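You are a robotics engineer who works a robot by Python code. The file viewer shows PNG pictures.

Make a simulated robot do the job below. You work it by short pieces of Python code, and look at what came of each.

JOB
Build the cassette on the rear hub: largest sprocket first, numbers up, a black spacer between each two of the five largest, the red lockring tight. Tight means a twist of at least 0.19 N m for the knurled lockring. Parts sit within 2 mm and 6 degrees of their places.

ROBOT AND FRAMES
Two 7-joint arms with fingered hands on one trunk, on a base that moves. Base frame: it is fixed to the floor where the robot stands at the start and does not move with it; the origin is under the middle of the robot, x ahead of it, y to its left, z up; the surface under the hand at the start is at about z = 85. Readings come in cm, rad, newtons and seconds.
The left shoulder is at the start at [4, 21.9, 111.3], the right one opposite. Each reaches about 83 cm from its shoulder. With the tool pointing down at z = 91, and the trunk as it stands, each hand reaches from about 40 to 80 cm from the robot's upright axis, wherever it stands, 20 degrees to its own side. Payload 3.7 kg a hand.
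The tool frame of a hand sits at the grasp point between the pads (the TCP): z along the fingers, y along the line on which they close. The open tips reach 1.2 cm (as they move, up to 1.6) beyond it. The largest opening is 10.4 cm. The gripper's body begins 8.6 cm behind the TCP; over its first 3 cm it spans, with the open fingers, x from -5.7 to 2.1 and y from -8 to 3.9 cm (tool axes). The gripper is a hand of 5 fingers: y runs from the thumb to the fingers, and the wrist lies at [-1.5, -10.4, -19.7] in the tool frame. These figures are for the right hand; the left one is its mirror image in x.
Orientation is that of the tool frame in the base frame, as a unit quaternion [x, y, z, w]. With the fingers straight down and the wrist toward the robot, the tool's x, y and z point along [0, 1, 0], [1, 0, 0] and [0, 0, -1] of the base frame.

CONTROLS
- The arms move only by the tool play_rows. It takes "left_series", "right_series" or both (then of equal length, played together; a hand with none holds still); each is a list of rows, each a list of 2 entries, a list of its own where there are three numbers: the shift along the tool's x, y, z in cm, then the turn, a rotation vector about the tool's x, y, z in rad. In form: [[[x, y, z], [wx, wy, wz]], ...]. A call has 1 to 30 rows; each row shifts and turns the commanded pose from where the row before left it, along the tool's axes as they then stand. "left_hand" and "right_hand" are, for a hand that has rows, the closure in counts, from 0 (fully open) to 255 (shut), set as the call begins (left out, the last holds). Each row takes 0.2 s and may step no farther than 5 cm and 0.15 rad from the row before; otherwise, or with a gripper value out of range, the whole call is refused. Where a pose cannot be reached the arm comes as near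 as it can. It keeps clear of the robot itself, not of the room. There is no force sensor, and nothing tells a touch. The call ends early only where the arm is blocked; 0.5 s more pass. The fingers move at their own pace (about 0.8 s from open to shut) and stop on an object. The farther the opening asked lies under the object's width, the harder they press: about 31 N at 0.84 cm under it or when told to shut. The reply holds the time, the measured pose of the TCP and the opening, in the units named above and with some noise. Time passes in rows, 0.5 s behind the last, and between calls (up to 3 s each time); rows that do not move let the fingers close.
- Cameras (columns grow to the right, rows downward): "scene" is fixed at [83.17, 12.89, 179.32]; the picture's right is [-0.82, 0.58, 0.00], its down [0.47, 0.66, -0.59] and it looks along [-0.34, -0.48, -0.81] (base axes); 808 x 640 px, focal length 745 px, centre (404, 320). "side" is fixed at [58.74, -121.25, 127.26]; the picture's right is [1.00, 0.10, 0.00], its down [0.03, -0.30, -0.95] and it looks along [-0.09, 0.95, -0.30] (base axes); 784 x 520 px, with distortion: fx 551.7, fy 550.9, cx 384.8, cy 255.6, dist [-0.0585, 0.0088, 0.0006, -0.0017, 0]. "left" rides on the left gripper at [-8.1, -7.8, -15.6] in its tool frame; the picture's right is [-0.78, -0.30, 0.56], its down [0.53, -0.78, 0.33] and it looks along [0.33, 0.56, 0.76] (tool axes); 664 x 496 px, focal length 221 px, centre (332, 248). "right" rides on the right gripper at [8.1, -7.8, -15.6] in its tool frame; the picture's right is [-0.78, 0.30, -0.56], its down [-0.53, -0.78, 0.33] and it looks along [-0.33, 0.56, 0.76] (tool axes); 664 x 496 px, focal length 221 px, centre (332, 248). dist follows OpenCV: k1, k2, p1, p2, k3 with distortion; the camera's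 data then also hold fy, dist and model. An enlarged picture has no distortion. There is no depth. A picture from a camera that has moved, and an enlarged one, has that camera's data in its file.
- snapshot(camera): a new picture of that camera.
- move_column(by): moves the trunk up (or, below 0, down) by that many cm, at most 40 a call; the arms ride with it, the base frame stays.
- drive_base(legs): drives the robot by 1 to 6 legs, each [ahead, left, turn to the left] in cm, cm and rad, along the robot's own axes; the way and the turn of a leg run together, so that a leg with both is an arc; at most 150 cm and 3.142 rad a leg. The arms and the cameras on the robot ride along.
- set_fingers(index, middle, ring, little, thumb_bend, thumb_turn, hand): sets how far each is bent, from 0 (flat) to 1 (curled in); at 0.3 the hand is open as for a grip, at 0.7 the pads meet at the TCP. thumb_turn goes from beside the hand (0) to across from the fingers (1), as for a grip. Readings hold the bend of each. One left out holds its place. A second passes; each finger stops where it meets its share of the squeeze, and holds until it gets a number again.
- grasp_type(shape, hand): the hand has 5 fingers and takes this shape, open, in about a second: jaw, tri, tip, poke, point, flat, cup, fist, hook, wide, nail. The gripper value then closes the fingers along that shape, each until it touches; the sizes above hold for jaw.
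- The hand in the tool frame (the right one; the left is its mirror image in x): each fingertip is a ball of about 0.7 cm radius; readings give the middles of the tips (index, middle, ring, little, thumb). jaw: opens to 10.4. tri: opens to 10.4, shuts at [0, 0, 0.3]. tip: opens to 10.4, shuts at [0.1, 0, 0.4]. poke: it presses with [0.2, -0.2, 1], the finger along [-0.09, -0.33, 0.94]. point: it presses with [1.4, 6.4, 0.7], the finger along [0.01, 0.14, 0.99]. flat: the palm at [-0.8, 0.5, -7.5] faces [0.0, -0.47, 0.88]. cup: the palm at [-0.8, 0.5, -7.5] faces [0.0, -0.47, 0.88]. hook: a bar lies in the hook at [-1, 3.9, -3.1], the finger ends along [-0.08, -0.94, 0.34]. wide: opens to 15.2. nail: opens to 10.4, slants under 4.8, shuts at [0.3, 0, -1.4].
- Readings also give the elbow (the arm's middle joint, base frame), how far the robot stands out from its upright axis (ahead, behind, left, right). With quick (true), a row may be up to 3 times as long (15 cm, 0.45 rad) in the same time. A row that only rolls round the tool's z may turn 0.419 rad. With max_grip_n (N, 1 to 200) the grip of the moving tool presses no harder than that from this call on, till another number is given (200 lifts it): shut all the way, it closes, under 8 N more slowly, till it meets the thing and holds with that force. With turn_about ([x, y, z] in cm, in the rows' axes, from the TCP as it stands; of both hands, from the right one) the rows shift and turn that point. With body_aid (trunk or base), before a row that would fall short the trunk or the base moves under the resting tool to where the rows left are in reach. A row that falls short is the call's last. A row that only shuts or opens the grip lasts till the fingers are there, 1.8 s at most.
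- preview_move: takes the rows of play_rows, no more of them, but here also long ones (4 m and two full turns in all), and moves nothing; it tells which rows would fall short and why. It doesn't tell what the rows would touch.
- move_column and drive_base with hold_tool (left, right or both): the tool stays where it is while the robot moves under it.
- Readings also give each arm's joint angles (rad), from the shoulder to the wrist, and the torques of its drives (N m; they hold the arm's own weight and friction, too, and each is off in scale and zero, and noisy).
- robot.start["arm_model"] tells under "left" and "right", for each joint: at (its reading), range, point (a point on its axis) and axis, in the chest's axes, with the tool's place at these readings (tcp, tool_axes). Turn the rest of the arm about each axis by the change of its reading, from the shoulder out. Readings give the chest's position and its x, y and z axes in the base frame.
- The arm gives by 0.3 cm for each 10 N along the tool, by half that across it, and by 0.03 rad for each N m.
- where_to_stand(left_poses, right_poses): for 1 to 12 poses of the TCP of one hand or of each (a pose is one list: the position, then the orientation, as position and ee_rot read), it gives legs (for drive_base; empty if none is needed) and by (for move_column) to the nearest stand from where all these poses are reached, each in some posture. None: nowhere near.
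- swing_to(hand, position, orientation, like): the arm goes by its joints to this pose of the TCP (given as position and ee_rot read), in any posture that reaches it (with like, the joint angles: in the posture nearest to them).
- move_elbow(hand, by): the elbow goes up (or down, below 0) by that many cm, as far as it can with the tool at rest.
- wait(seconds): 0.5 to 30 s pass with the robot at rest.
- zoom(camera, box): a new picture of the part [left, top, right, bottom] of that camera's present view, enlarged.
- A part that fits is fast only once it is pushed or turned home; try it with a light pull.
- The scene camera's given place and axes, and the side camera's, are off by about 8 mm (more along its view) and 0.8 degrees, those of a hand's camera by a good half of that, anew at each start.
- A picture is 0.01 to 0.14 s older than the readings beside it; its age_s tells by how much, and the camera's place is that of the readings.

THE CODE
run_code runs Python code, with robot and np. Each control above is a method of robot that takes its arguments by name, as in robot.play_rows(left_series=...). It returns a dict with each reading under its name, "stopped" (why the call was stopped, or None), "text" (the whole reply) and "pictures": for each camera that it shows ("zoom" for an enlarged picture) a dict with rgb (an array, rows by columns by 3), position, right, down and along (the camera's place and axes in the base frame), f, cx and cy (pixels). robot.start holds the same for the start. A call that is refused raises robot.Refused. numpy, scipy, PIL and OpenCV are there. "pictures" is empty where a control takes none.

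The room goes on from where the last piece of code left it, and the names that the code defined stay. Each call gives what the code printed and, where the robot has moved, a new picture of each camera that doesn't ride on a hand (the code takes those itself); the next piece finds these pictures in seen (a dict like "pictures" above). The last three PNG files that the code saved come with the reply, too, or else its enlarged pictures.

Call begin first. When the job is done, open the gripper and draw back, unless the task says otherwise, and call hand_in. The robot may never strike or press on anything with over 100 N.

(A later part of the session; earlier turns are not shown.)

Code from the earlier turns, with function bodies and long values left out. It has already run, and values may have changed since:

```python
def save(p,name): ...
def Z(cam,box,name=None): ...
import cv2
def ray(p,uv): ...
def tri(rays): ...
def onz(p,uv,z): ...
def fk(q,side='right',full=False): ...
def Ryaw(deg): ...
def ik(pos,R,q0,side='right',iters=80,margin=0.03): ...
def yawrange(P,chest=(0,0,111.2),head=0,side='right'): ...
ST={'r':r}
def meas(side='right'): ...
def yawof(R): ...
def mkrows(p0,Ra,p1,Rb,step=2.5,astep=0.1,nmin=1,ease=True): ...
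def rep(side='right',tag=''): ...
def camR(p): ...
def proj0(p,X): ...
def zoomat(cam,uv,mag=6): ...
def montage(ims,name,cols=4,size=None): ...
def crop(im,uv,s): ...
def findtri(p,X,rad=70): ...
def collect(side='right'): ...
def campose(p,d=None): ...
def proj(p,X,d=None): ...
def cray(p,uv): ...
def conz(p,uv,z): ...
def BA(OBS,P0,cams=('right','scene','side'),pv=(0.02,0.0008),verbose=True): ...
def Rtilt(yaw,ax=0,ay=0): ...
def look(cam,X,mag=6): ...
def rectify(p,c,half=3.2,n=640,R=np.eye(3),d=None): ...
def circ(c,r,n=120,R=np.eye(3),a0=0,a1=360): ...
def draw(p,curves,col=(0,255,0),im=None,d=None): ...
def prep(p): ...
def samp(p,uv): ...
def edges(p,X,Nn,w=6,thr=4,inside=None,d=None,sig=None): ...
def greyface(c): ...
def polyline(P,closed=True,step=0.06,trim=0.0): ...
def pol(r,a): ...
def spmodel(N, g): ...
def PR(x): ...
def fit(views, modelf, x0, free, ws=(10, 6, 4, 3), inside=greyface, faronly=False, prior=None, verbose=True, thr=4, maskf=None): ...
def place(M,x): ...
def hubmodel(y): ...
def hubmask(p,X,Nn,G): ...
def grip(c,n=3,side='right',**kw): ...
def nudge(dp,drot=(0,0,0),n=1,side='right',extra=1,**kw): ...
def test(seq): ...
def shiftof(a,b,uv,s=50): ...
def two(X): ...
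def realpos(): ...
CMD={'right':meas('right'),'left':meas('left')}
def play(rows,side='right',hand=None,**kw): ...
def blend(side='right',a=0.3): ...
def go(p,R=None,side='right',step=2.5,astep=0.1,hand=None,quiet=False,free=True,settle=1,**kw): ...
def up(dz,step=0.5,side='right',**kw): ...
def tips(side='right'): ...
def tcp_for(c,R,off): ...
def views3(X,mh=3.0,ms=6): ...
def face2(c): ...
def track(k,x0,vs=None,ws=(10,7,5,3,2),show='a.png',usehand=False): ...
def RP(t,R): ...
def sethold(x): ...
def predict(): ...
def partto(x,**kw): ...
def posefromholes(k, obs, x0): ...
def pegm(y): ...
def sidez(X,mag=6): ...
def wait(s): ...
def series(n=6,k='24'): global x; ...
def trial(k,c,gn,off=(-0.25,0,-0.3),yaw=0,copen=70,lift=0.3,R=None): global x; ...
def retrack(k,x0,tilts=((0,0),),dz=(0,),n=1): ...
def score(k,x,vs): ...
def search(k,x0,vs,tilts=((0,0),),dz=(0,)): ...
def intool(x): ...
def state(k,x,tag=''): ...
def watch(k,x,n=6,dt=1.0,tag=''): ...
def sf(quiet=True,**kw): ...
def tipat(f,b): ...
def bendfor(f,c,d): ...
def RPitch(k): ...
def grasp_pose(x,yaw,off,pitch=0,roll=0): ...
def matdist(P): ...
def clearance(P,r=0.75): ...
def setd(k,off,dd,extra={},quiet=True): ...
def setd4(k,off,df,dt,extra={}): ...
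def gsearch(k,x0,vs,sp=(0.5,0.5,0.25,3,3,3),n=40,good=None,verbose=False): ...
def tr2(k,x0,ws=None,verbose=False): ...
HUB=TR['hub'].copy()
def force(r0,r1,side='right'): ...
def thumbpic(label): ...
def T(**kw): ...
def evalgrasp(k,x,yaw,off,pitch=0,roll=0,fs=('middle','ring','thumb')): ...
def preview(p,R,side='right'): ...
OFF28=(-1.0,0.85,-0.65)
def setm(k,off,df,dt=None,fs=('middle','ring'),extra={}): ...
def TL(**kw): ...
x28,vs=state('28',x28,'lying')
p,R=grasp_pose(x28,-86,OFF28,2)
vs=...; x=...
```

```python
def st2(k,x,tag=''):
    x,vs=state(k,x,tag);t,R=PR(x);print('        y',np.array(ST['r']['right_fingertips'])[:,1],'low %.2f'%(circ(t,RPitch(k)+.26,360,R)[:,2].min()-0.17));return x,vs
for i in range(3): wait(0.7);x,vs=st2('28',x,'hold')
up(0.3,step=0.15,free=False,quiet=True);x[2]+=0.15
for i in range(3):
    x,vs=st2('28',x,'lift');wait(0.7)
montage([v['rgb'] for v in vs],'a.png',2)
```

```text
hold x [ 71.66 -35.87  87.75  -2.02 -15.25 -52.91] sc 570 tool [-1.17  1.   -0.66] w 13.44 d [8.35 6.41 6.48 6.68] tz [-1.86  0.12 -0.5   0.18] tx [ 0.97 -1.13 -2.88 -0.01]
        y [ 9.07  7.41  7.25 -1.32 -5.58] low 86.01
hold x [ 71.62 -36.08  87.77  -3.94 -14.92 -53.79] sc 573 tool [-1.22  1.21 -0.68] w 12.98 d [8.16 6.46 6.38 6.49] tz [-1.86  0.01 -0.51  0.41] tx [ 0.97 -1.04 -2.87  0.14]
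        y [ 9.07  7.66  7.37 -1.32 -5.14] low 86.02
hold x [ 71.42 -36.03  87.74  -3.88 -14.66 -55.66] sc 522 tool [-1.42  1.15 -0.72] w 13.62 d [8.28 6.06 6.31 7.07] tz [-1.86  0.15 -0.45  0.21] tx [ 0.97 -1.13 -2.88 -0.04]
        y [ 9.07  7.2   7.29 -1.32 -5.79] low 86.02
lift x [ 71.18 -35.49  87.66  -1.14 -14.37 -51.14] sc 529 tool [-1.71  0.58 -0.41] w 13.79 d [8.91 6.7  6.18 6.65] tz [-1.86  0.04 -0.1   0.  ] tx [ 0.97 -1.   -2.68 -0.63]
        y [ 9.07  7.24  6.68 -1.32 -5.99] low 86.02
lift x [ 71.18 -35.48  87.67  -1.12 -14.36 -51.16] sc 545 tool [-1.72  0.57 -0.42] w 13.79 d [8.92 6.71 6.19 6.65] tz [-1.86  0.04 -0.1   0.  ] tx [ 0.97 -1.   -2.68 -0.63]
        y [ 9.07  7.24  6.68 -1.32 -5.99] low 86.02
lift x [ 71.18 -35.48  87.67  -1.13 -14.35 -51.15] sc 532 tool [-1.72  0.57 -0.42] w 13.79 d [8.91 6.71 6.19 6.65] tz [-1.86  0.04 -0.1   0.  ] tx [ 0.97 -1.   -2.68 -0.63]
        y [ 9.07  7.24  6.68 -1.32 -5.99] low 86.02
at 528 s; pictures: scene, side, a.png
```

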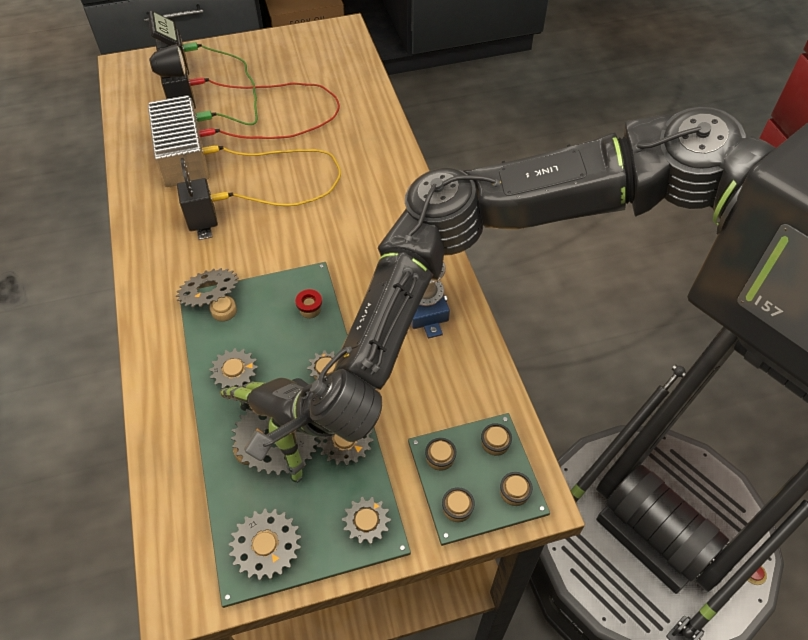

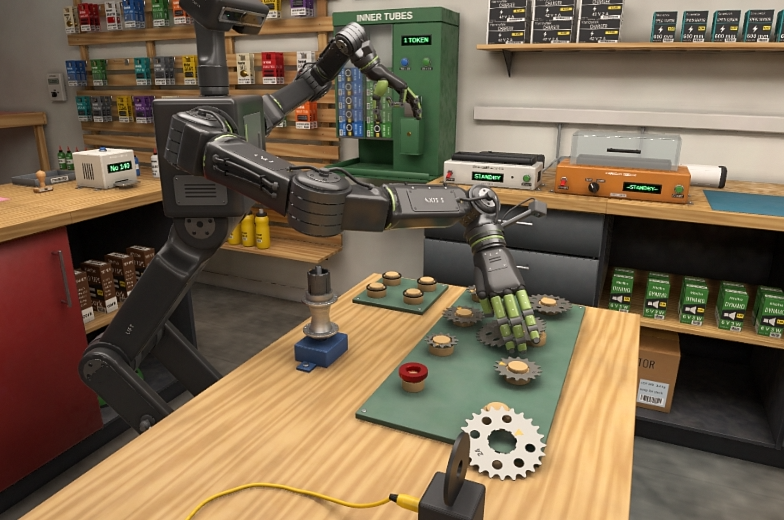

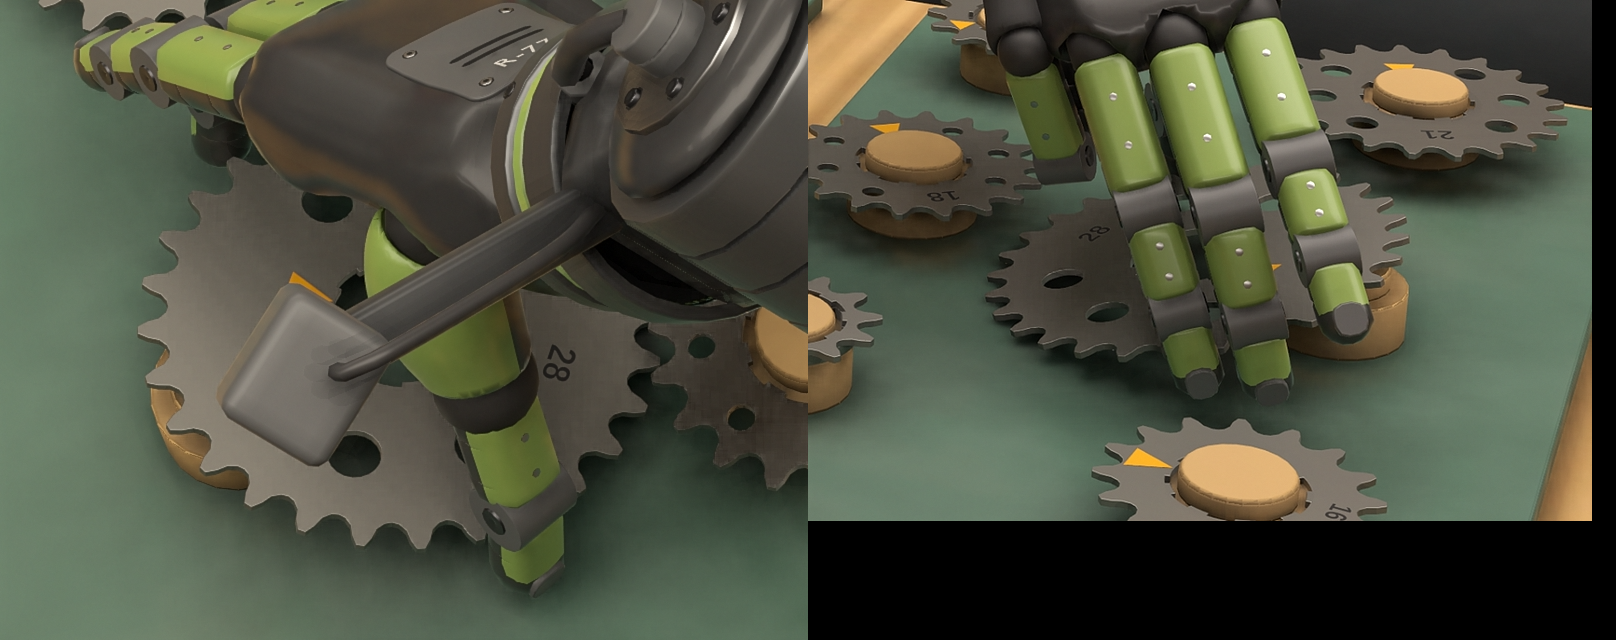

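```python
sf(middle=0.14,ring=0.13,thumb_bend=0.2)
x28,vs=st2('28',x,'open')
p,R=CMD['right'];go(p-R[:,2]*5,R,step=1.0,quiet=True)
go([62,-42,102],Ryaw(-30),quiet=True)
x28,vs=st2('28',x28,'left')
go([50,-44,106],Ryaw(5),quiet=True)
sf(index=0.05,middle=0.22,ring=0.05,thumb_bend=0.2);wait(1.5);tips()
# passive middle finger against the freehub wall
Rg=Ryaw(5);tp=np.array(ST['r']['right_fingertips'][1])
pc=np.r_[HUB[:2],98.9]+Rg[:,1]*(1.72+0.72+0.3)-Rg@tp
go(pc+[0,0,5],Rg,quiet=True);go(pc,Rg,step=1.0);r0=ST['r']
def rd(tag):
    r=ST['r'];Rr=CMD['right'][1];print(tag,'lag',(Rr.T@(meas()[0]-CMD['right'][0])).round(2),'F',(Rr.T@force(r0,r)).round(1),'mid',r['right_fingertips'][1],'th',r['right_fingertips'][4],r['right_bend'][1])
for i in range(5):
    go(CMD['right'][0]-Rg[:,1]*0.2,free=False,quiet=True);rd(i)
for i in range(4): wait(0.7);rd('w')
i0=look('side',HUB+[0,0,2])
go(pc,free=False,quiet=True);rd('back')
save(i0,'a.png')
```

```text
open x [ 71.18 -35.48  87.66  -1.96 -14.21 -51.26] sc 508 tool [-1.72  0.56 -0.41] w 14.56 d [8.92 8.09 7.84 7.6 ] tz [-1.86 -0.42 -1.02 -0.18] tx [ 0.97 -1.15 -2.96  0.11]
        y [ 9.07  8.63  8.31 -1.32 -6.81] low 86.02
left x [ 71.18 -35.48  87.66  -1.97 -14.21 -51.26] sc 1140 tool [10.29  4.67 14.34] w 14.57 d [10.3  12.1  13.74 15.34] tz [-1.86 -0.42 -1.02 -0.18] tx [ 0.97 -1.15 -2.96  0.11]
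        y [ 9.07  8.63  8.31 -1.32 -6.81] low 86.02
   w 14.57 tips [[0.97, 9.07, -1.86], [-1.07, 7.3, 0.09], [-3.19, 9.2, -1.82], [-3.46, -1.32, -5.99], [0.11, -6.81, -0.18]] tq [4.26, 0.82, 6.03, -0.83, -0.24, 0.71, 0.04]
go right [ 35.93  -42.116  98.99 ] yaw 5.0 err [-0.01 -0.02 -0.04] [ 0.09 -0.24 -0.13] q [ 1.54  2.31 -1.48  2.46  1.51 -0.97  0.22]
0 lag [ 0.08  0.03 -0.1 ] F [-0.2 -0.2 -0.3] mid [-1.07, 7.3, 0.09] th [0.11, -6.81, -0.18] 0.22
1 lag [0.04 0.06 0.03] F [0.1 0.3 0.2] mid [-1.07, 7.3, 0.09] th [0.11, -6.81, -0.18] 0.22
2 lag [ 0.05  0.33 -0.07] F [-0.2 -0.9  1.4] mid [-1.18, 7.34, 0.04] th [0.11, -6.81, -0.18] 0.22
3 lag [-0.03  0.16 -0.01] F [ 0.2 -1.9  0.1] mid [-1.1, 7.37, 0.03] th [0.11, -6.81, -0.18] 0.22
4 lag [-0.22  0.35 -0.02] F [ 2.2 -2.8  3.1] mid [-1.0, 7.4, 0.09] th [0.11, -6.81, -0.18] 0.21
w lag [-0.16  0.41 -0.08] F [ 1.3 -5.   1.1] mid [-1.15, 7.29, 0.11] th [0.11, -6.81, -0.18] 0.22
w lag [-0.18  0.31 -0.02] F [ 2.8 -2.8  2. ] mid [-0.94, 7.41, 0.02] th [0.11, -6.81, -0.18] 0.21
w lag [-0.01  0.52 -0.02] F [ 1.9 -4.9  1. ] mid [-1.15, 7.25, 0.24] th [0.11, -6.81, -0.18] 0.22
w lag [-0.13  0.3   0.06] F [ 2.6 -2.5  1.5] mid [-0.98, 7.42, 0.0] th [0.11, -6.81, -0.18] 0.21
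back lag [-0.07  0.08 -0.04] F [ 0.1  0.1 -0.1] mid [-0.92, 7.29, 0.08] th [0.11, -6.81, -0.18] 0.22
at 550 s; pictures: scene, side, a.png
```

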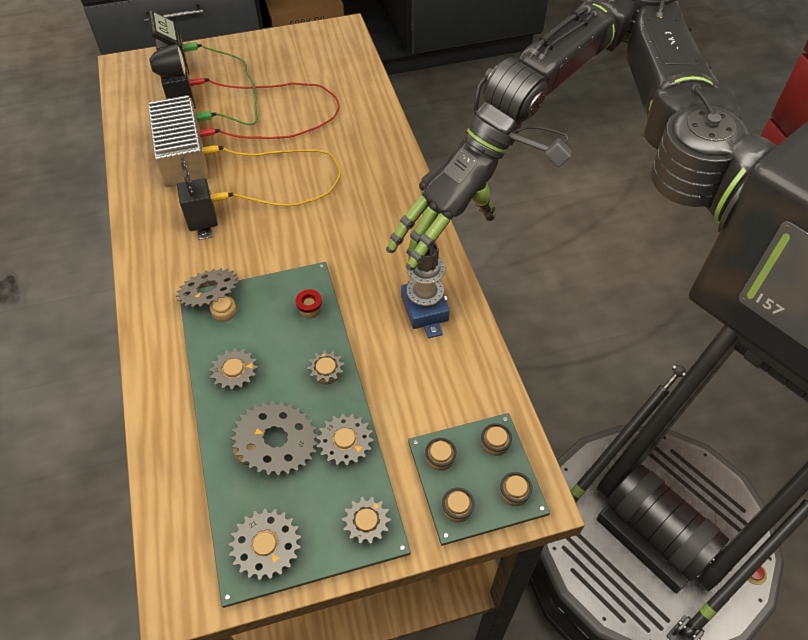

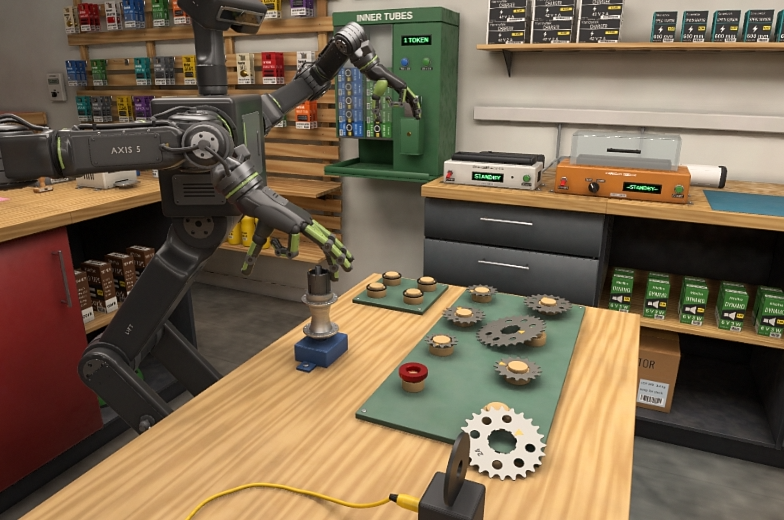

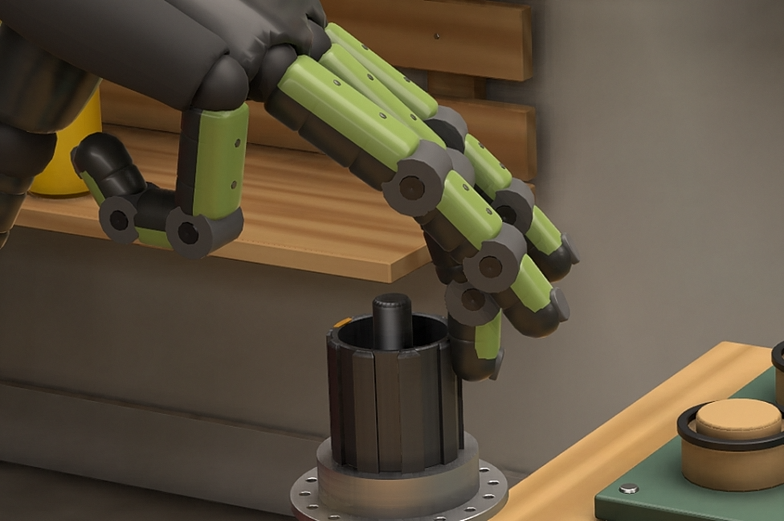

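```python
up(7,step=1.5,quiet=True);go([52,-50,106],Ryaw(7),quiet=True)
ims=[]
for sh,cs in [('cup',[0,50,100,150,200]),('hook',[0,80]),('flat',[0,100,200])]:
    ST['r']=robot.grasp_type(shape=sh,hand='right')
    for c in cs:
        r=grip(c);wait(0.5);r=ST['r'];print(sh,c,r['right_width'],r['right_fingertips'],r['right_bend'])
        if (sh,c) in[('cup',0),('cup',100),('cup',200)]: ims+=[look('side',meas()[0]+[0,0,4],4)['rgb'],look('scene',meas()[0]+[0,0,4],4)['rgb']]
montage(ims,'a.png',2,640)
```

```text
cup 0 5.98 [[1.94, 9.93, -2.92], [-0.99, 10.99, -2.35], [-3.76, 10.18, -2.79], [-6.43, 7.7, -3.99], [5.43, 4.0, -3.44]] [0.0, 0.0, 0.0, 0.0, 0.76, 0.25]
cup 50 5.2 [[1.94, 9.39, -2.17], [-1.09, 10.4, -1.63], [-3.7, 9.37, -1.82], [-6.31, 7.3, -3.4], [5.43, 3.99, -3.55]] [0.01, 0.02, 0.02, 0.02, 0.76, 0.24]
cup 100 3.85 [[1.75, 8.78, -1.73], [-0.98, 9.71, -0.99], [-3.56, 8.62, -1.18], [-6.18, 6.79, -2.95], [5.34, 4.07, -3.48]] [0.08, 0.06, 0.08, 0.11, 0.78, 0.24]
cup 150 2.84 [[1.69, 8.1, -1.15], [-0.99, 8.97, -0.48], [-3.5, 8.12, -0.8], [-6.12, 6.17, -2.53], [5.33, 3.95, -3.5]] [0.14, 0.11, 0.12, 0.21, 0.77, 0.25]
cup 200 1.31 [[1.46, 7.08, -0.43], [-0.93, 7.79, 0.2], [-3.38, 6.98, -0.37], [-5.74, 5.17, -1.93], [5.4, 4.09, -3.51]] [0.24, 0.19, 0.22, 0.34, 0.74, 0.25]
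hook 0 4.0 [[0.87, 3.29, -1.71], [-0.95, 3.71, -0.92], [-2.86, 3.07, -1.47], [-4.72, 2.15, -3.08], [4.91, 4.77, -4.11]] [0.59, 0.52, 0.58, 0.68, 0.76, 0.14]
hook 80 2.75 [[0.75, 1.79, -2.64], [-1.04, 2.03, -1.99], [-2.68, 1.5, -2.52], [-4.49, 0.95, -3.94], [5.0, 4.86, -4.17]] [0.75, 0.73, 0.74, 0.77, 0.74, 0.13]
flat 0 9.6 [[1.23, 9.57, -2.39], [-1.06, 10.57, -1.98], [-3.32, 9.69, -2.39], [-5.44, 7.61, -3.63], [3.96, 5.55, -4.68]] [0.0, 0.0, 0.0, 0.0, 0.7, 0.0]
flat 100 9.6 [[1.23, 9.57, -2.39], [-1.06, 10.57, -1.98], [-3.32, 9.69, -2.39], [-5.5, 7.48, -3.7], [3.96, 5.55, -4.68]] [0.0, 0.0, 0.0, 0.01, 0.7, 0.0]
flat 200 9.6 [[1.23, 9.57, -2.39], [-1.06, 10.57, -1.98], [-3.32, 9.69, -2.39], [-5.5, 7.48, -3.7], [3.96, 5.55, -4.68]] [0.0, 0.0, 0.0, 0.01, 0.7, 0.0]
at 584 s; pictures: scene, side, a.png
```

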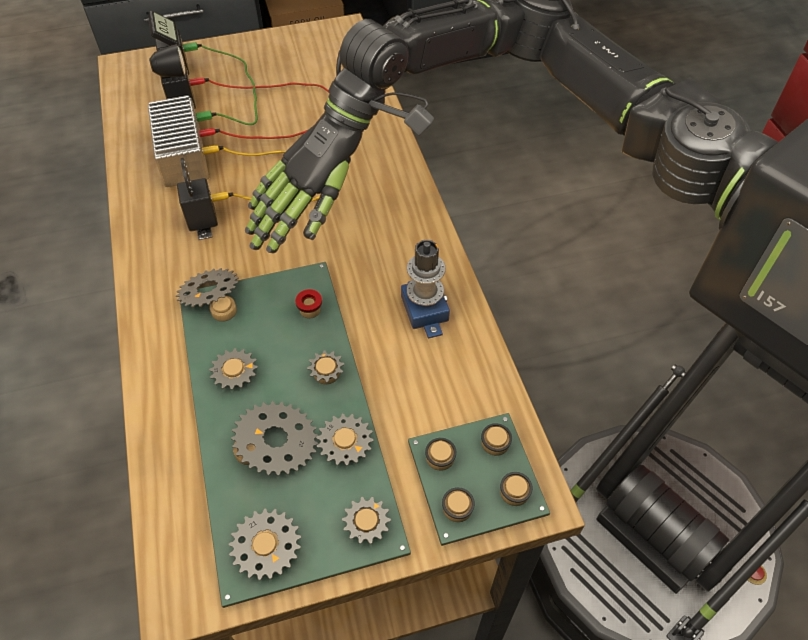

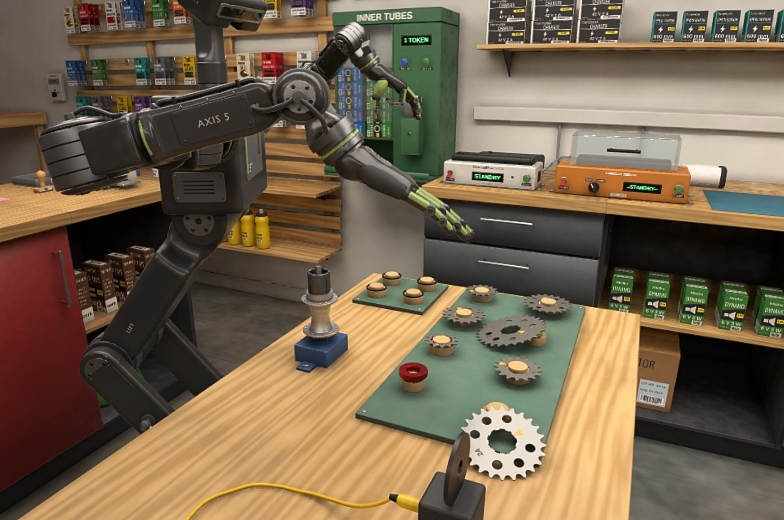

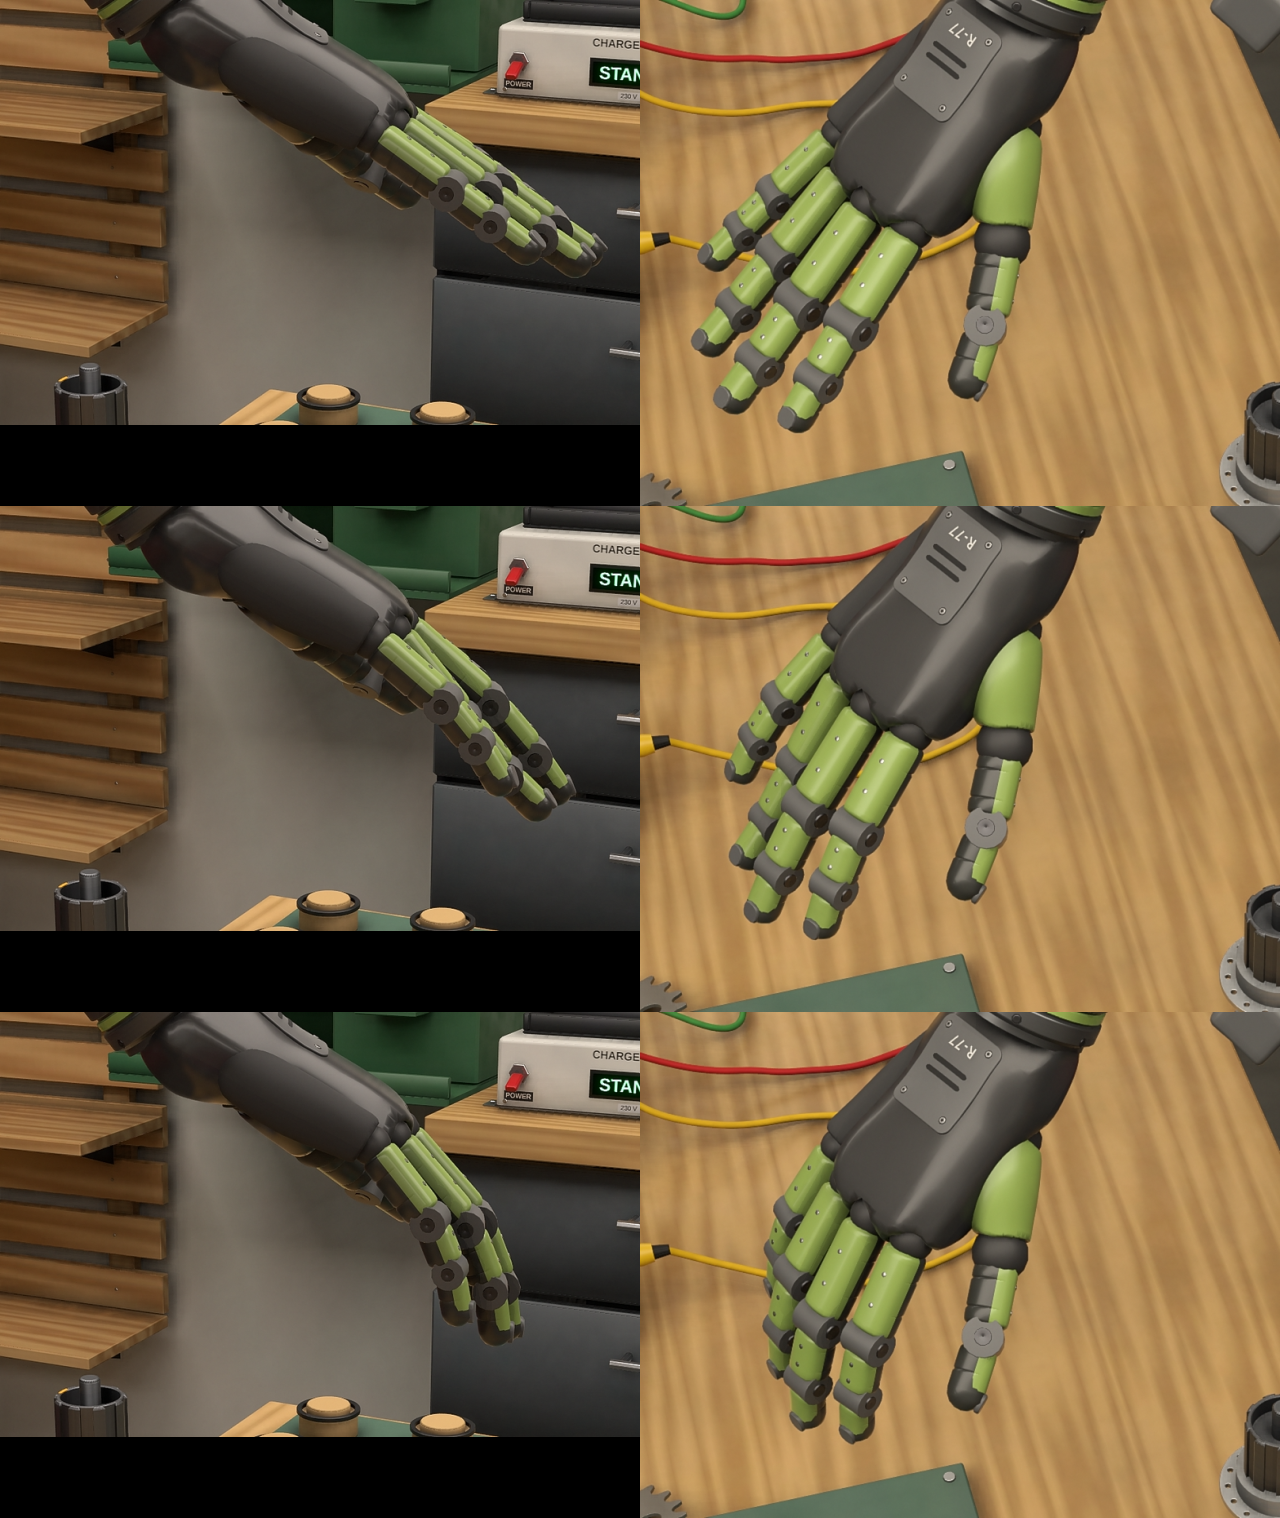

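```python
def fingerpic(i,label):
    p,R=meas();tp=np.array(ST['r']['right_fingertips'][i])
    v=look('side',p+R@(tp+[0,0,-2]),6);im=rectify(v,p+R@(tp+[0,0,-2]),3.5,350,R=np.c_[R[:,1],-R[:,2],R[:,0]])
    cv2.line(im,(175,0),(175,350),(255,0,0),1);cv2.putText(im,label+' y%.2f z%.2f'%(tp[1],tp[2]),(5,20),0,0.6,(255,255,255),2);return im
ST['r']=robot.grasp_type(shape='wide',hand='right');wait(1)
a=[];b=[]
for c in [0,15,30,45,60]:
    grip(c);wait(0.5);a.append(fingerpic(4,'w%d'%c));b.append(fingerpic(1,'w%d'%c));print(c,ST['r']['right_fingertips'],ST['r']['right_bend'])
grip(30);wait(.5)
c_=[]
for m in [0.25,0.3,0.35]:
    sf(middle=m,ring=m);wait(.7);print(m,ST['r']['right_fingertips']);c_.append(fingerpic(4,'m%.2f'%m))
c_.append(fingerpic(1,'mid'));c_.append(fingerpic(2,'ring'))
montage(a+b+c_,'a.png',5)
```

```text
0 [[0.59, 8.22, -1.35], [-1.08, 8.47, -1.27], [-2.79, 8.34, -1.75], [-4.61, 7.73, -3.74], [0.04, -8.39, -1.46]] [0.14, 0.16, 0.13, 0.0, 0.0, 1.0]
15 [[0.67, 7.86, -1.09], [-1.07, 7.78, -1.04], [-2.83, 7.94, -1.37], [-4.52, 7.45, -3.4], [-0.07, -7.94, -1.07]] [0.18, 0.19, 0.16, 0.04, 0.0, 1.0]
30 [[0.59, 7.34, -0.71], [-1.09, 7.38, -0.6], [-2.68, 7.47, -0.95], [-4.35, 7.11, -3.02], [0.0, -7.52, -0.77]] [0.22, 0.22, 0.2, 0.12, 0.0, 1.0]
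45 [[0.67, 6.88, -0.29], [-1.09, 6.92, -0.22], [-2.7, 7.07, -0.6], [-4.34, 6.75, -2.65], [0.01, -7.04, -0.41]] [0.25, 0.24, 0.23, 0.16, 0.0, 1.0]
60 [[0.68, 6.32, -0.02], [-1.17, 6.47, -0.08], [-2.69, 6.47, -0.26], [-4.32, 6.07, -2.17], [-0.01, -6.51, -0.23]] [0.28, 0.27, 0.26, 0.25, 0.13, 0.97]
0.25 [[0.71, 7.23, -0.73], [-1.11, 6.84, 0.28], [-2.83, 6.67, -0.36], [-4.34, 6.76, -2.8], [0.06, -7.52, -0.73]]
0.3 [[0.71, 7.23, -0.73], [-1.09, 5.91, 0.41], [-2.82, 6.06, 0.01], [-4.34, 6.81, -2.84], [0.06, -7.52, -0.73]]
0.35 [[0.71, 7.23, -0.73], [-1.15, 5.33, 0.44], [-2.64, 5.3, -0.03], [-4.36, 6.99, -2.88], [0.06, -7.52, -0.73]]
at 601 s; pictures: scene, side, a.png
```

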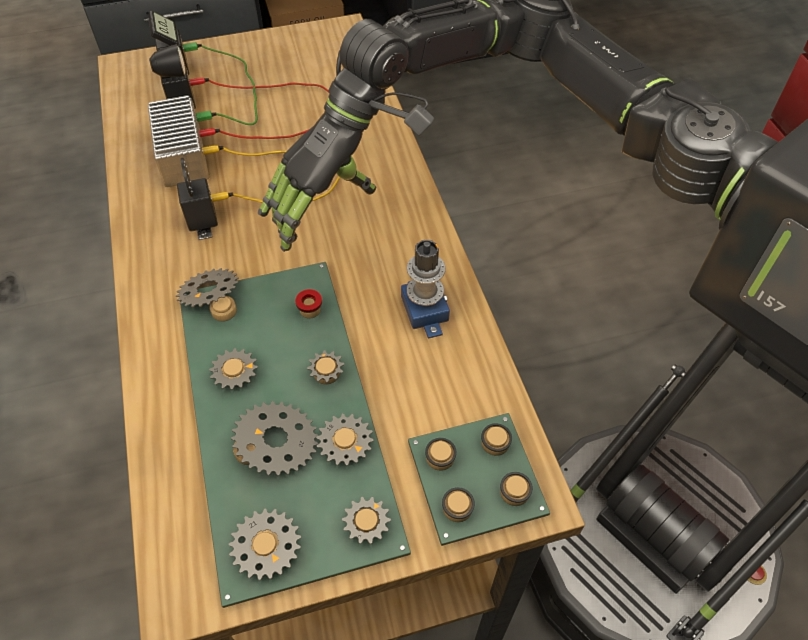

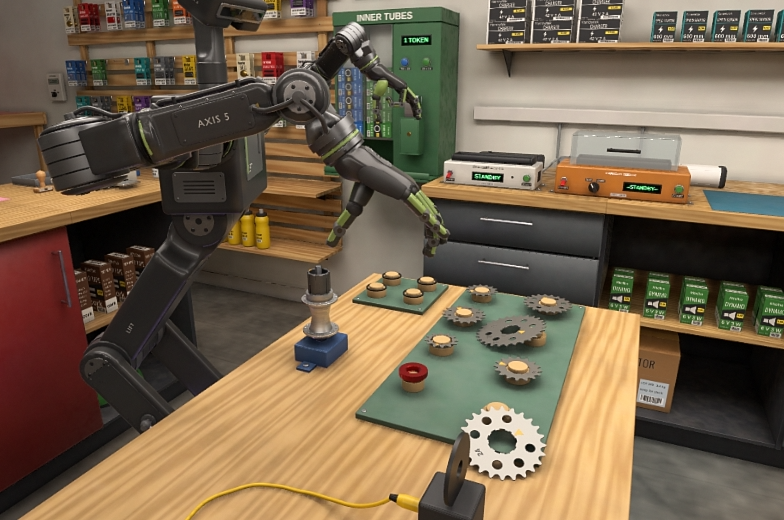

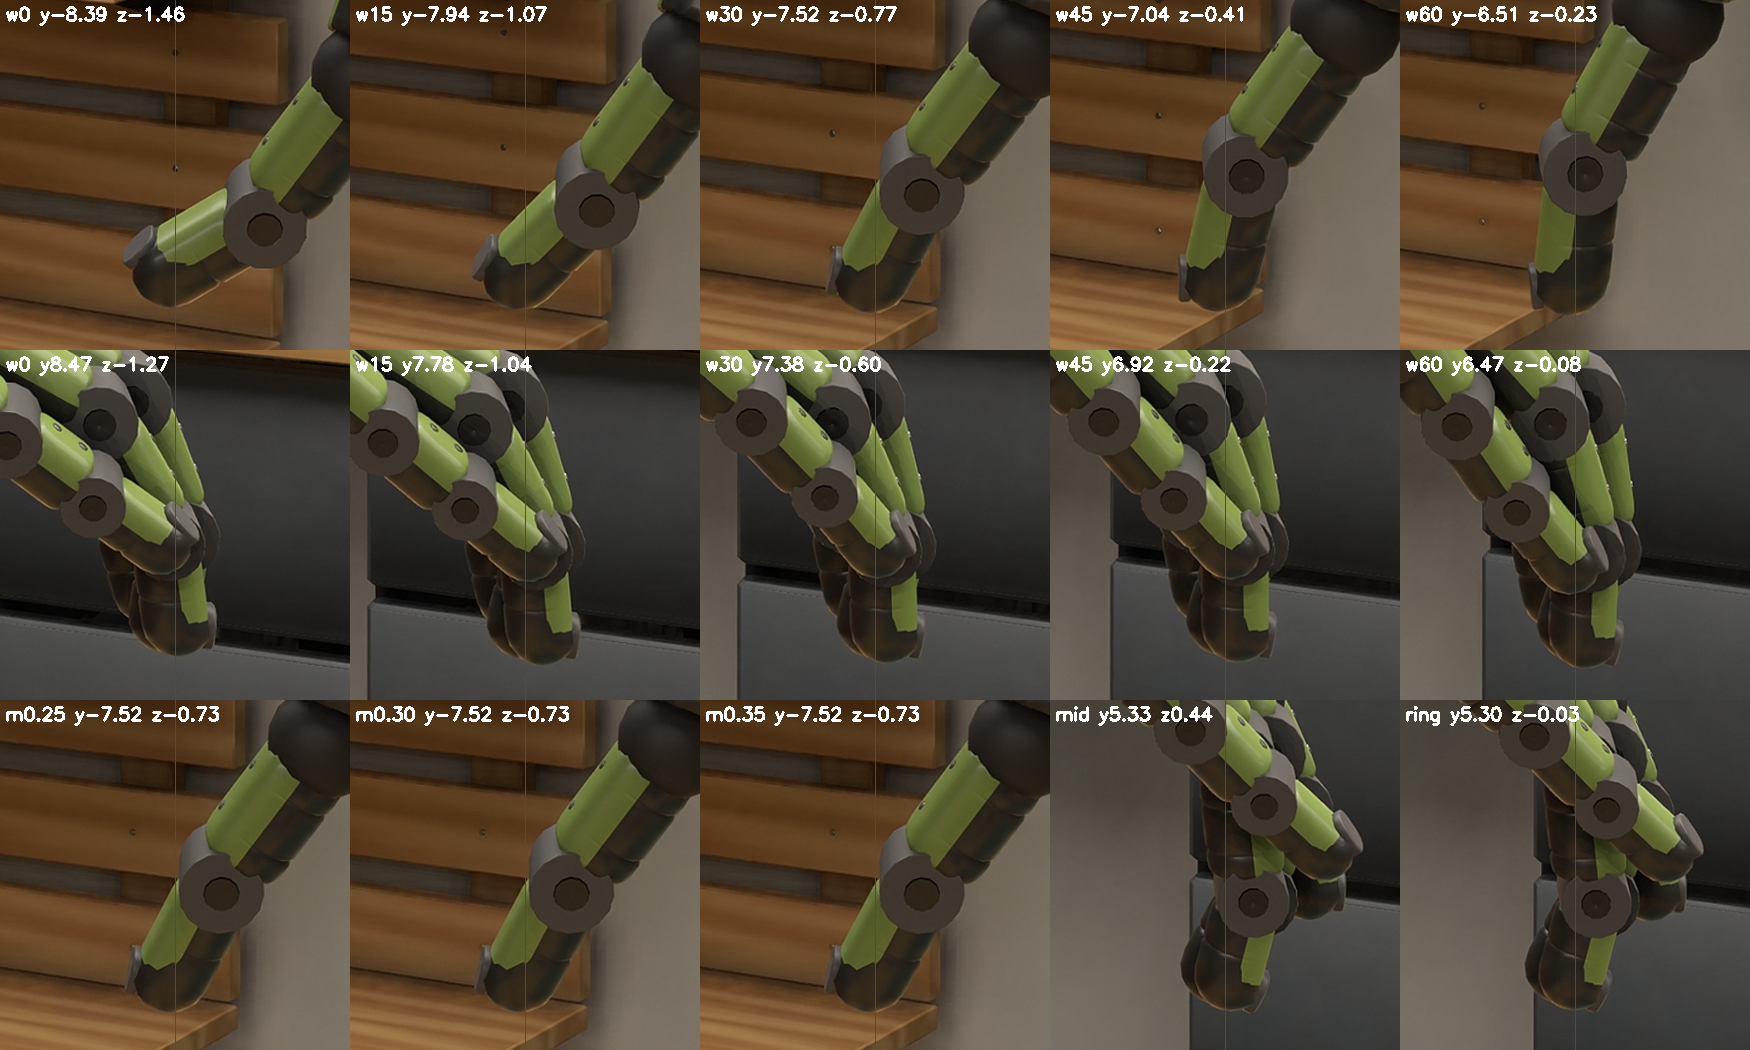

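```python
ims=[]
for c in [52,57,62,67]:
    grip(35);grip(c);wait(0.5);ims.append(fingerpic(4,'w%d'%c))
grip(35);grip(57);wait(.5)
sf(index=0.05,middle=0.2,ring=0.19);wait(1.5);tips();ims.append(fingerpic(4,'final'))
montage(ims,'a.png',5)
TH=np.array(ST['r']['right_fingertips'][4]);print(TH)
def evalw(k,x,yaw,off,pitch):
    p,R=grasp_pose(x,yaw,off,pitch);t,Rs=PR(x);out=[]
    for f in('middle','ring','thumb'):
        b=bendfor(f,off,RPitch(k)+.65);q=TH if f=='thumb' else tipat(f,b)
        out.append('%s b%.3f depth %.2f clr %.2f'%(f,b,-(p+R@q-t)@Rs[:,2]-0.09,clearance(p+R@q,0.8)))
    print(yaw,out)
OFF28=(-1.0,-0.15,-0.6)
for yaw in[-96,-92,-88,-84]: evalw('28',x28,yaw,OFF28,-2)
```

```text
w 14.42 tips [[1.02, 9.12, -1.86], [-1.15, 7.66, -0.03], [-2.88, 7.55, -0.66], [-4.27, 6.28, -2.44], [0.03, -6.71, -0.18]] tq [4.34, 1.33, 6.53, -0.41, -0.04, 0.74, 0.04]
[ 0.03 -6.71 -0.18]
-96 ['middle b0.285 depth 0.69 clr 0.10', 'ring b0.303 depth 0.31 clr 0.07', 'thumb b0.242 depth 0.56 clr 0.40']
-92 ['middle b0.285 depth 0.69 clr 0.21', 'ring b0.303 depth 0.31 clr 0.18', 'thumb b0.242 depth 0.56 clr 0.29']
-88 ['middle b0.285 depth 0.69 clr 0.32', 'ring b0.303 depth 0.31 clr 0.29', 'thumb b0.242 depth 0.56 clr 0.17']
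-84 ['middle b0.285 depth 0.69 clr 0.43', 'ring b0.303 depth 0.31 clr 0.39', 'thumb b0.242 depth 0.56 clr 0.06']
at 618 s; pictures: scene, side, a.png
```

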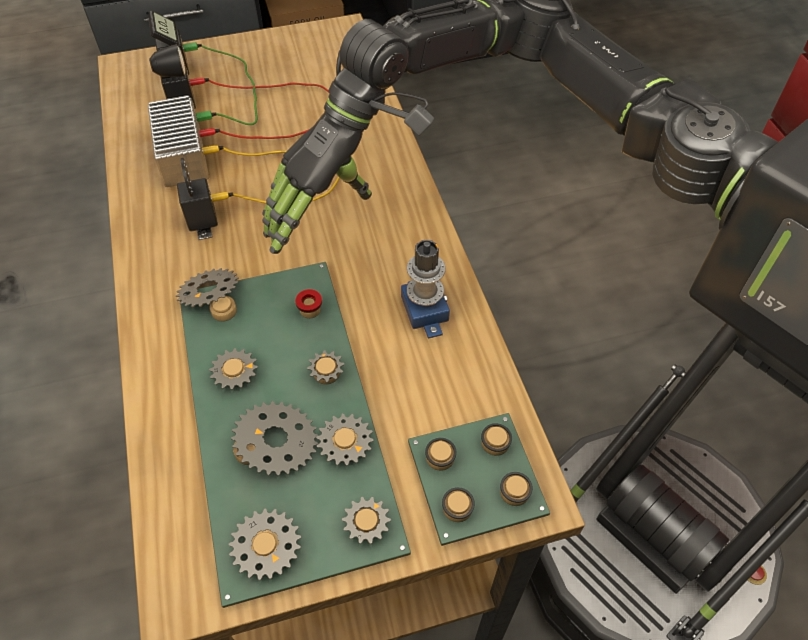

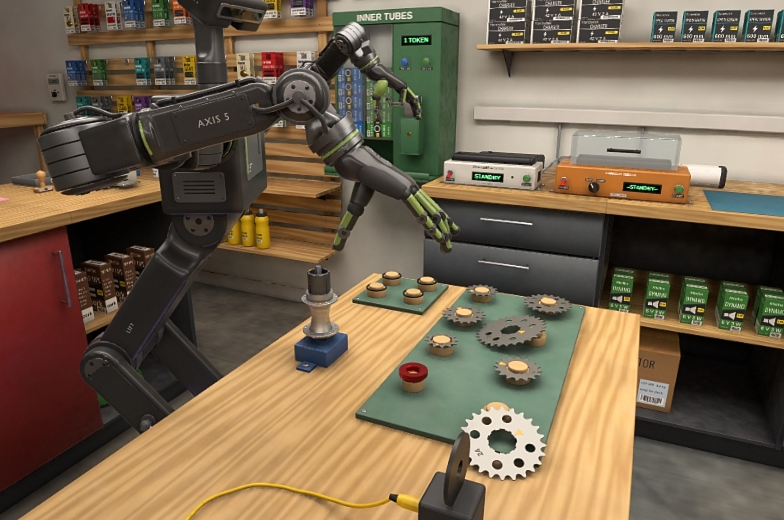

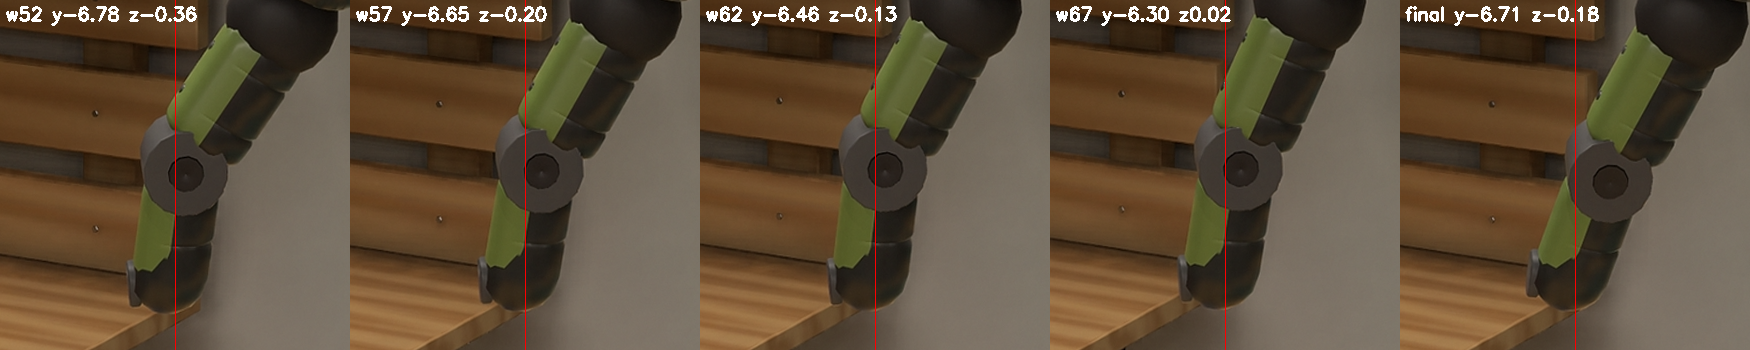

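```python
ST['r']=robot.grasp_type(shape='wide',hand='right');grip(30,max_grip_n=7)
OFF28=(-0.7,-0.35,-0.62)
go([64,-38,100],Ryaw(-50),quiet=True)
p,R=grasp_pose(x28,-91,OFF28,-2)
for q in([0,-6.75,-.3],[.65,6.05,.2],[-1.1,6.05,.36],[-2.75,5.7,0]): print(clearance(p+R@np.array(q),0.8))
go(p-R[:,2]*4,R);print(ST['r']['right_elbow'])
go(p-R[:,2]*1.5,R,step=1.0,quiet=True)
go(p,R,step=0.4);print(ST['r']['right_elbow'])
x,vs=st2('28',x28,'pre')
grip(48,n=2);x,vs=st2('28',x,'48')
grip(255,n=4);x,vs=st2('28',x,'shut')
for i in range(3): wait(0.7);x,vs=st2('28',x,'hold')
print(ST['r']['right_bend'])
montage([v['rgb'] for v in vs],'a.png',2)
```

```text
0.28587603618076396
0.7763598935079556
0.19112162117883424
0.11115468750446378
go right [ 71.018 -35.603  91.124] yaw -91.7 err [-0.19  0.06 -0.08] [0.01 0.09 0.32] q [ 1.26  0.71 -1.3   1.27  0.62 -1.81  2.22]
[39.81, -39.65, 110.2]
go right [ 71.996 -35.879  87.255] yaw -91.7 err [-0.09 -0.05  0.05] [ 0.18  0.3  -0.12] q [ 1.21  0.66 -1.31  1.15  0.59 -1.72  2.23]
[40.32, -38.25, 108.55]
pre x [ 71.18 -35.48  87.66  -1.98 -14.19 -51.25] sc 565 tool [-0.68 -0.37 -0.6 ] w 13.38 d [7.86 7.77 8.15 7.1 ] tz [-0.65 -0.56 -0.94 -0.73] tx [ 0.54 -1.04 -2.77 -0.09]
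        y [ 7.4   7.39  7.51  7.08 -7.44] low 86.02
48 x [ 70.89 -36.01  87.63  -1.84 -13.85 -54.02] sc 511 tool [-0.95  0.17 -0.6 ] w 12.49 d [6.89 6.64 7.07 7.17] tz [-0.31 -0.25 -0.47 -0.41] tx [ 0.63 -1.11 -2.8   0.03]
        y [ 6.87  6.81  6.99  6.54 -6.93] low 86.03
shut x [ 70.87 -35.96  87.63   1.18 -14.02 -53.95] sc 498 tool [-0.98  0.12 -0.61] w 10.91 d [6.25 6.3  6.31 6.47] tz [ 0.09  0.08 -0.1   0.01] tx [ 0.58 -1.13 -2.78  0.08]
        y [ 6.18  6.42  6.17  5.54 -6.26] low 86.02
hold x [ 70.86 -35.96  87.64   1.79 -14.   -53.76] sc 481 tool [-0.98  0.13 -0.62] w 10.9 d [6.25 6.27 6.31 6.47] tz [ 0.09  0.15 -0.18 -0.03] tx [ 0.58 -1.12 -2.78  0.05]
        y [ 6.18  6.39  6.17  5.54 -6.26] low 86.02
hold x [ 70.86 -35.96  87.64   1.86 -14.01 -53.74] sc 474 tool [-0.98  0.13 -0.62] w 10.9 d [6.25 6.27 6.31 6.47] tz [ 0.09  0.15 -0.18 -0.03] tx [ 0.58 -1.12 -2.78  0.05]
        y [ 6.18  6.39  6.17  5.54 -6.26] low 86.02
hold x [ 70.86 -35.96  87.64   2.14 -13.99 -53.81] sc 496 tool [-0.98  0.13 -0.62] w 10.91 d [6.25 6.26 6.19 6.47] tz [ 0.09  0.15  0.08 -0.03] tx [ 0.58 -1.12 -2.65  0.05]
        y [ 6.18  6.39  6.09  5.54 -6.26] low 86.02
[0.27, 0.27, 0.29, 0.31, 0.38, 0.97]
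at 635 s; pictures: scene, side, a.png
```

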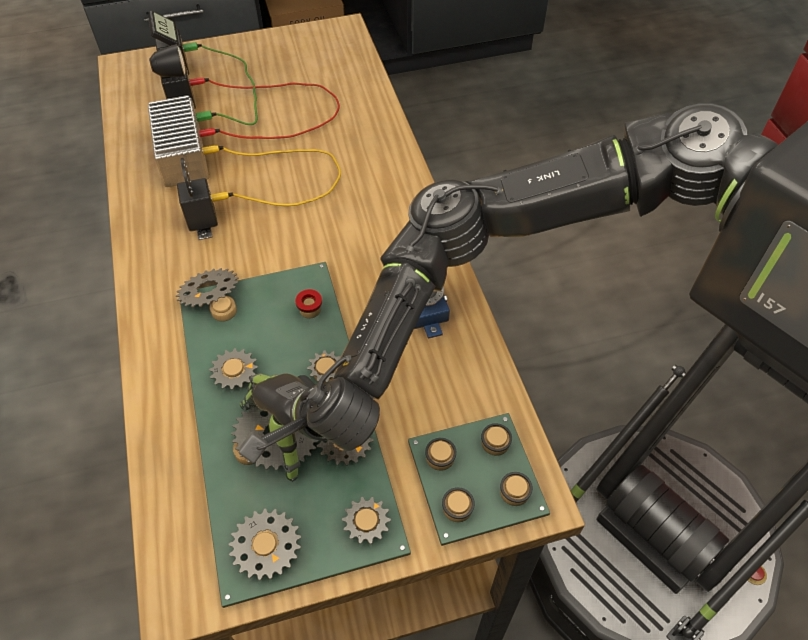

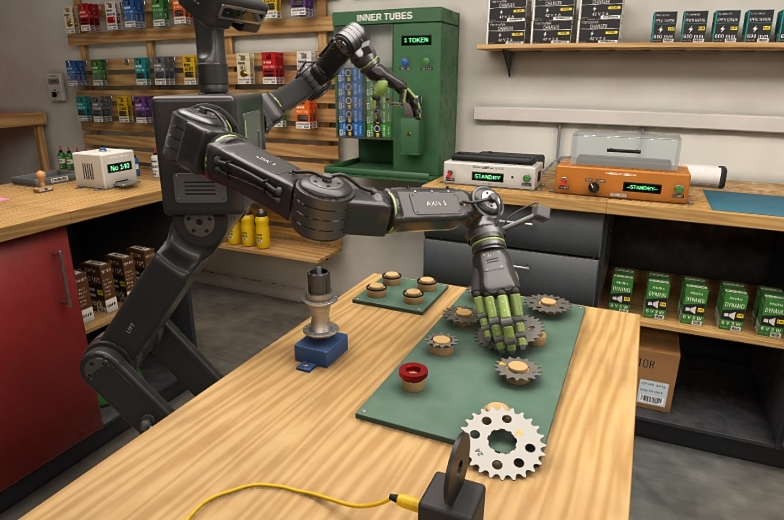

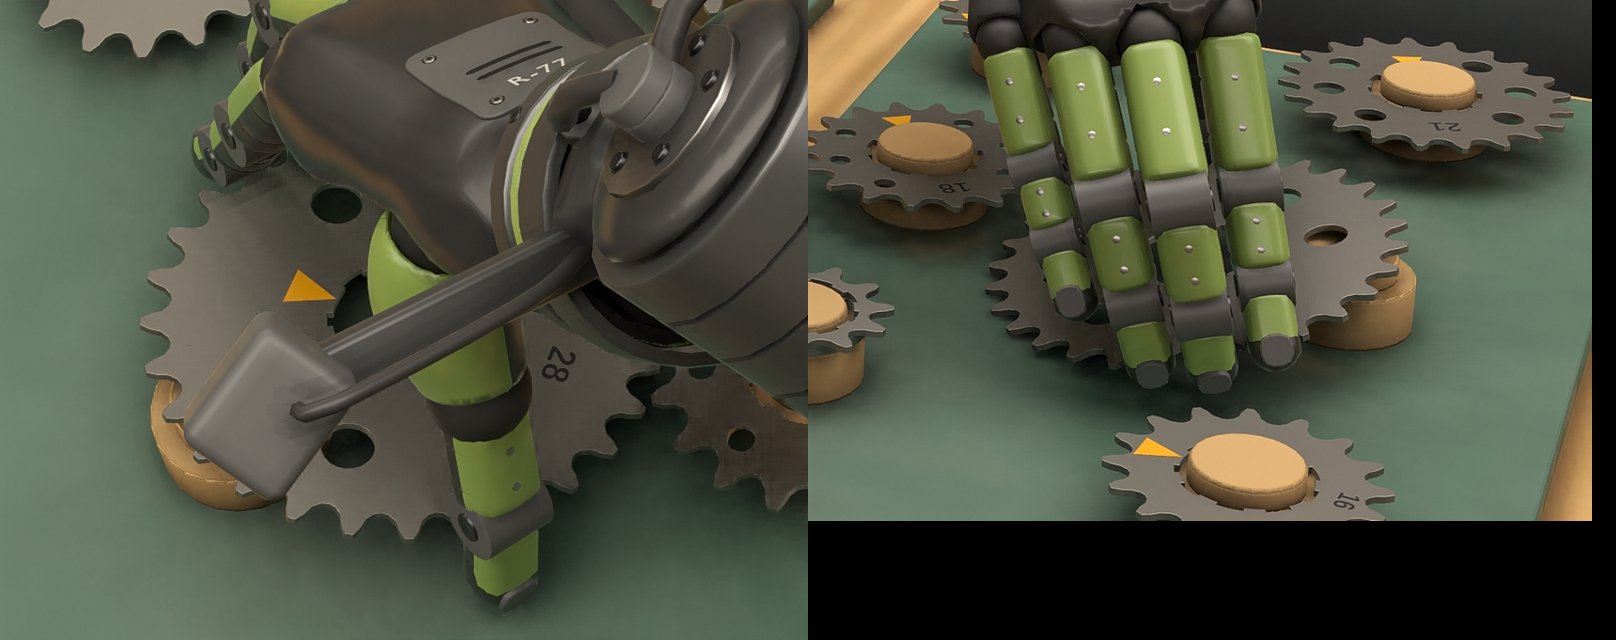

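```python
import time
a=robot.snapshot(camera='scene')['pictures']['scene']; b=robot.snapshot(camera='side')['pictures']['side']; c=robot.snapshot(camera='right')['pictures']['right']
from PIL import Image
z1=look('scene',np.array([70.9,-36,88.]),5); z2=look('side',np.array([70.9,-36,88.5]),6)
print(type(z1), z1.keys() if hasattr(z1,'keys') else None)
Image.fromarray(a['rgb']).save('a.png'); 
montage([z1['rgb'],z2['rgb']],'m.png',cols=2)
Image.fromarray(c['rgb']).save('c.png')
```

```text
<class 'dict'> dict_keys(['position', 'right', 'down', 'along', 'f', 'cx', 'cy', 'age_s', 'rgb', 'cam'])
at 635 s; pictures: a.png, m.png, c.png
```

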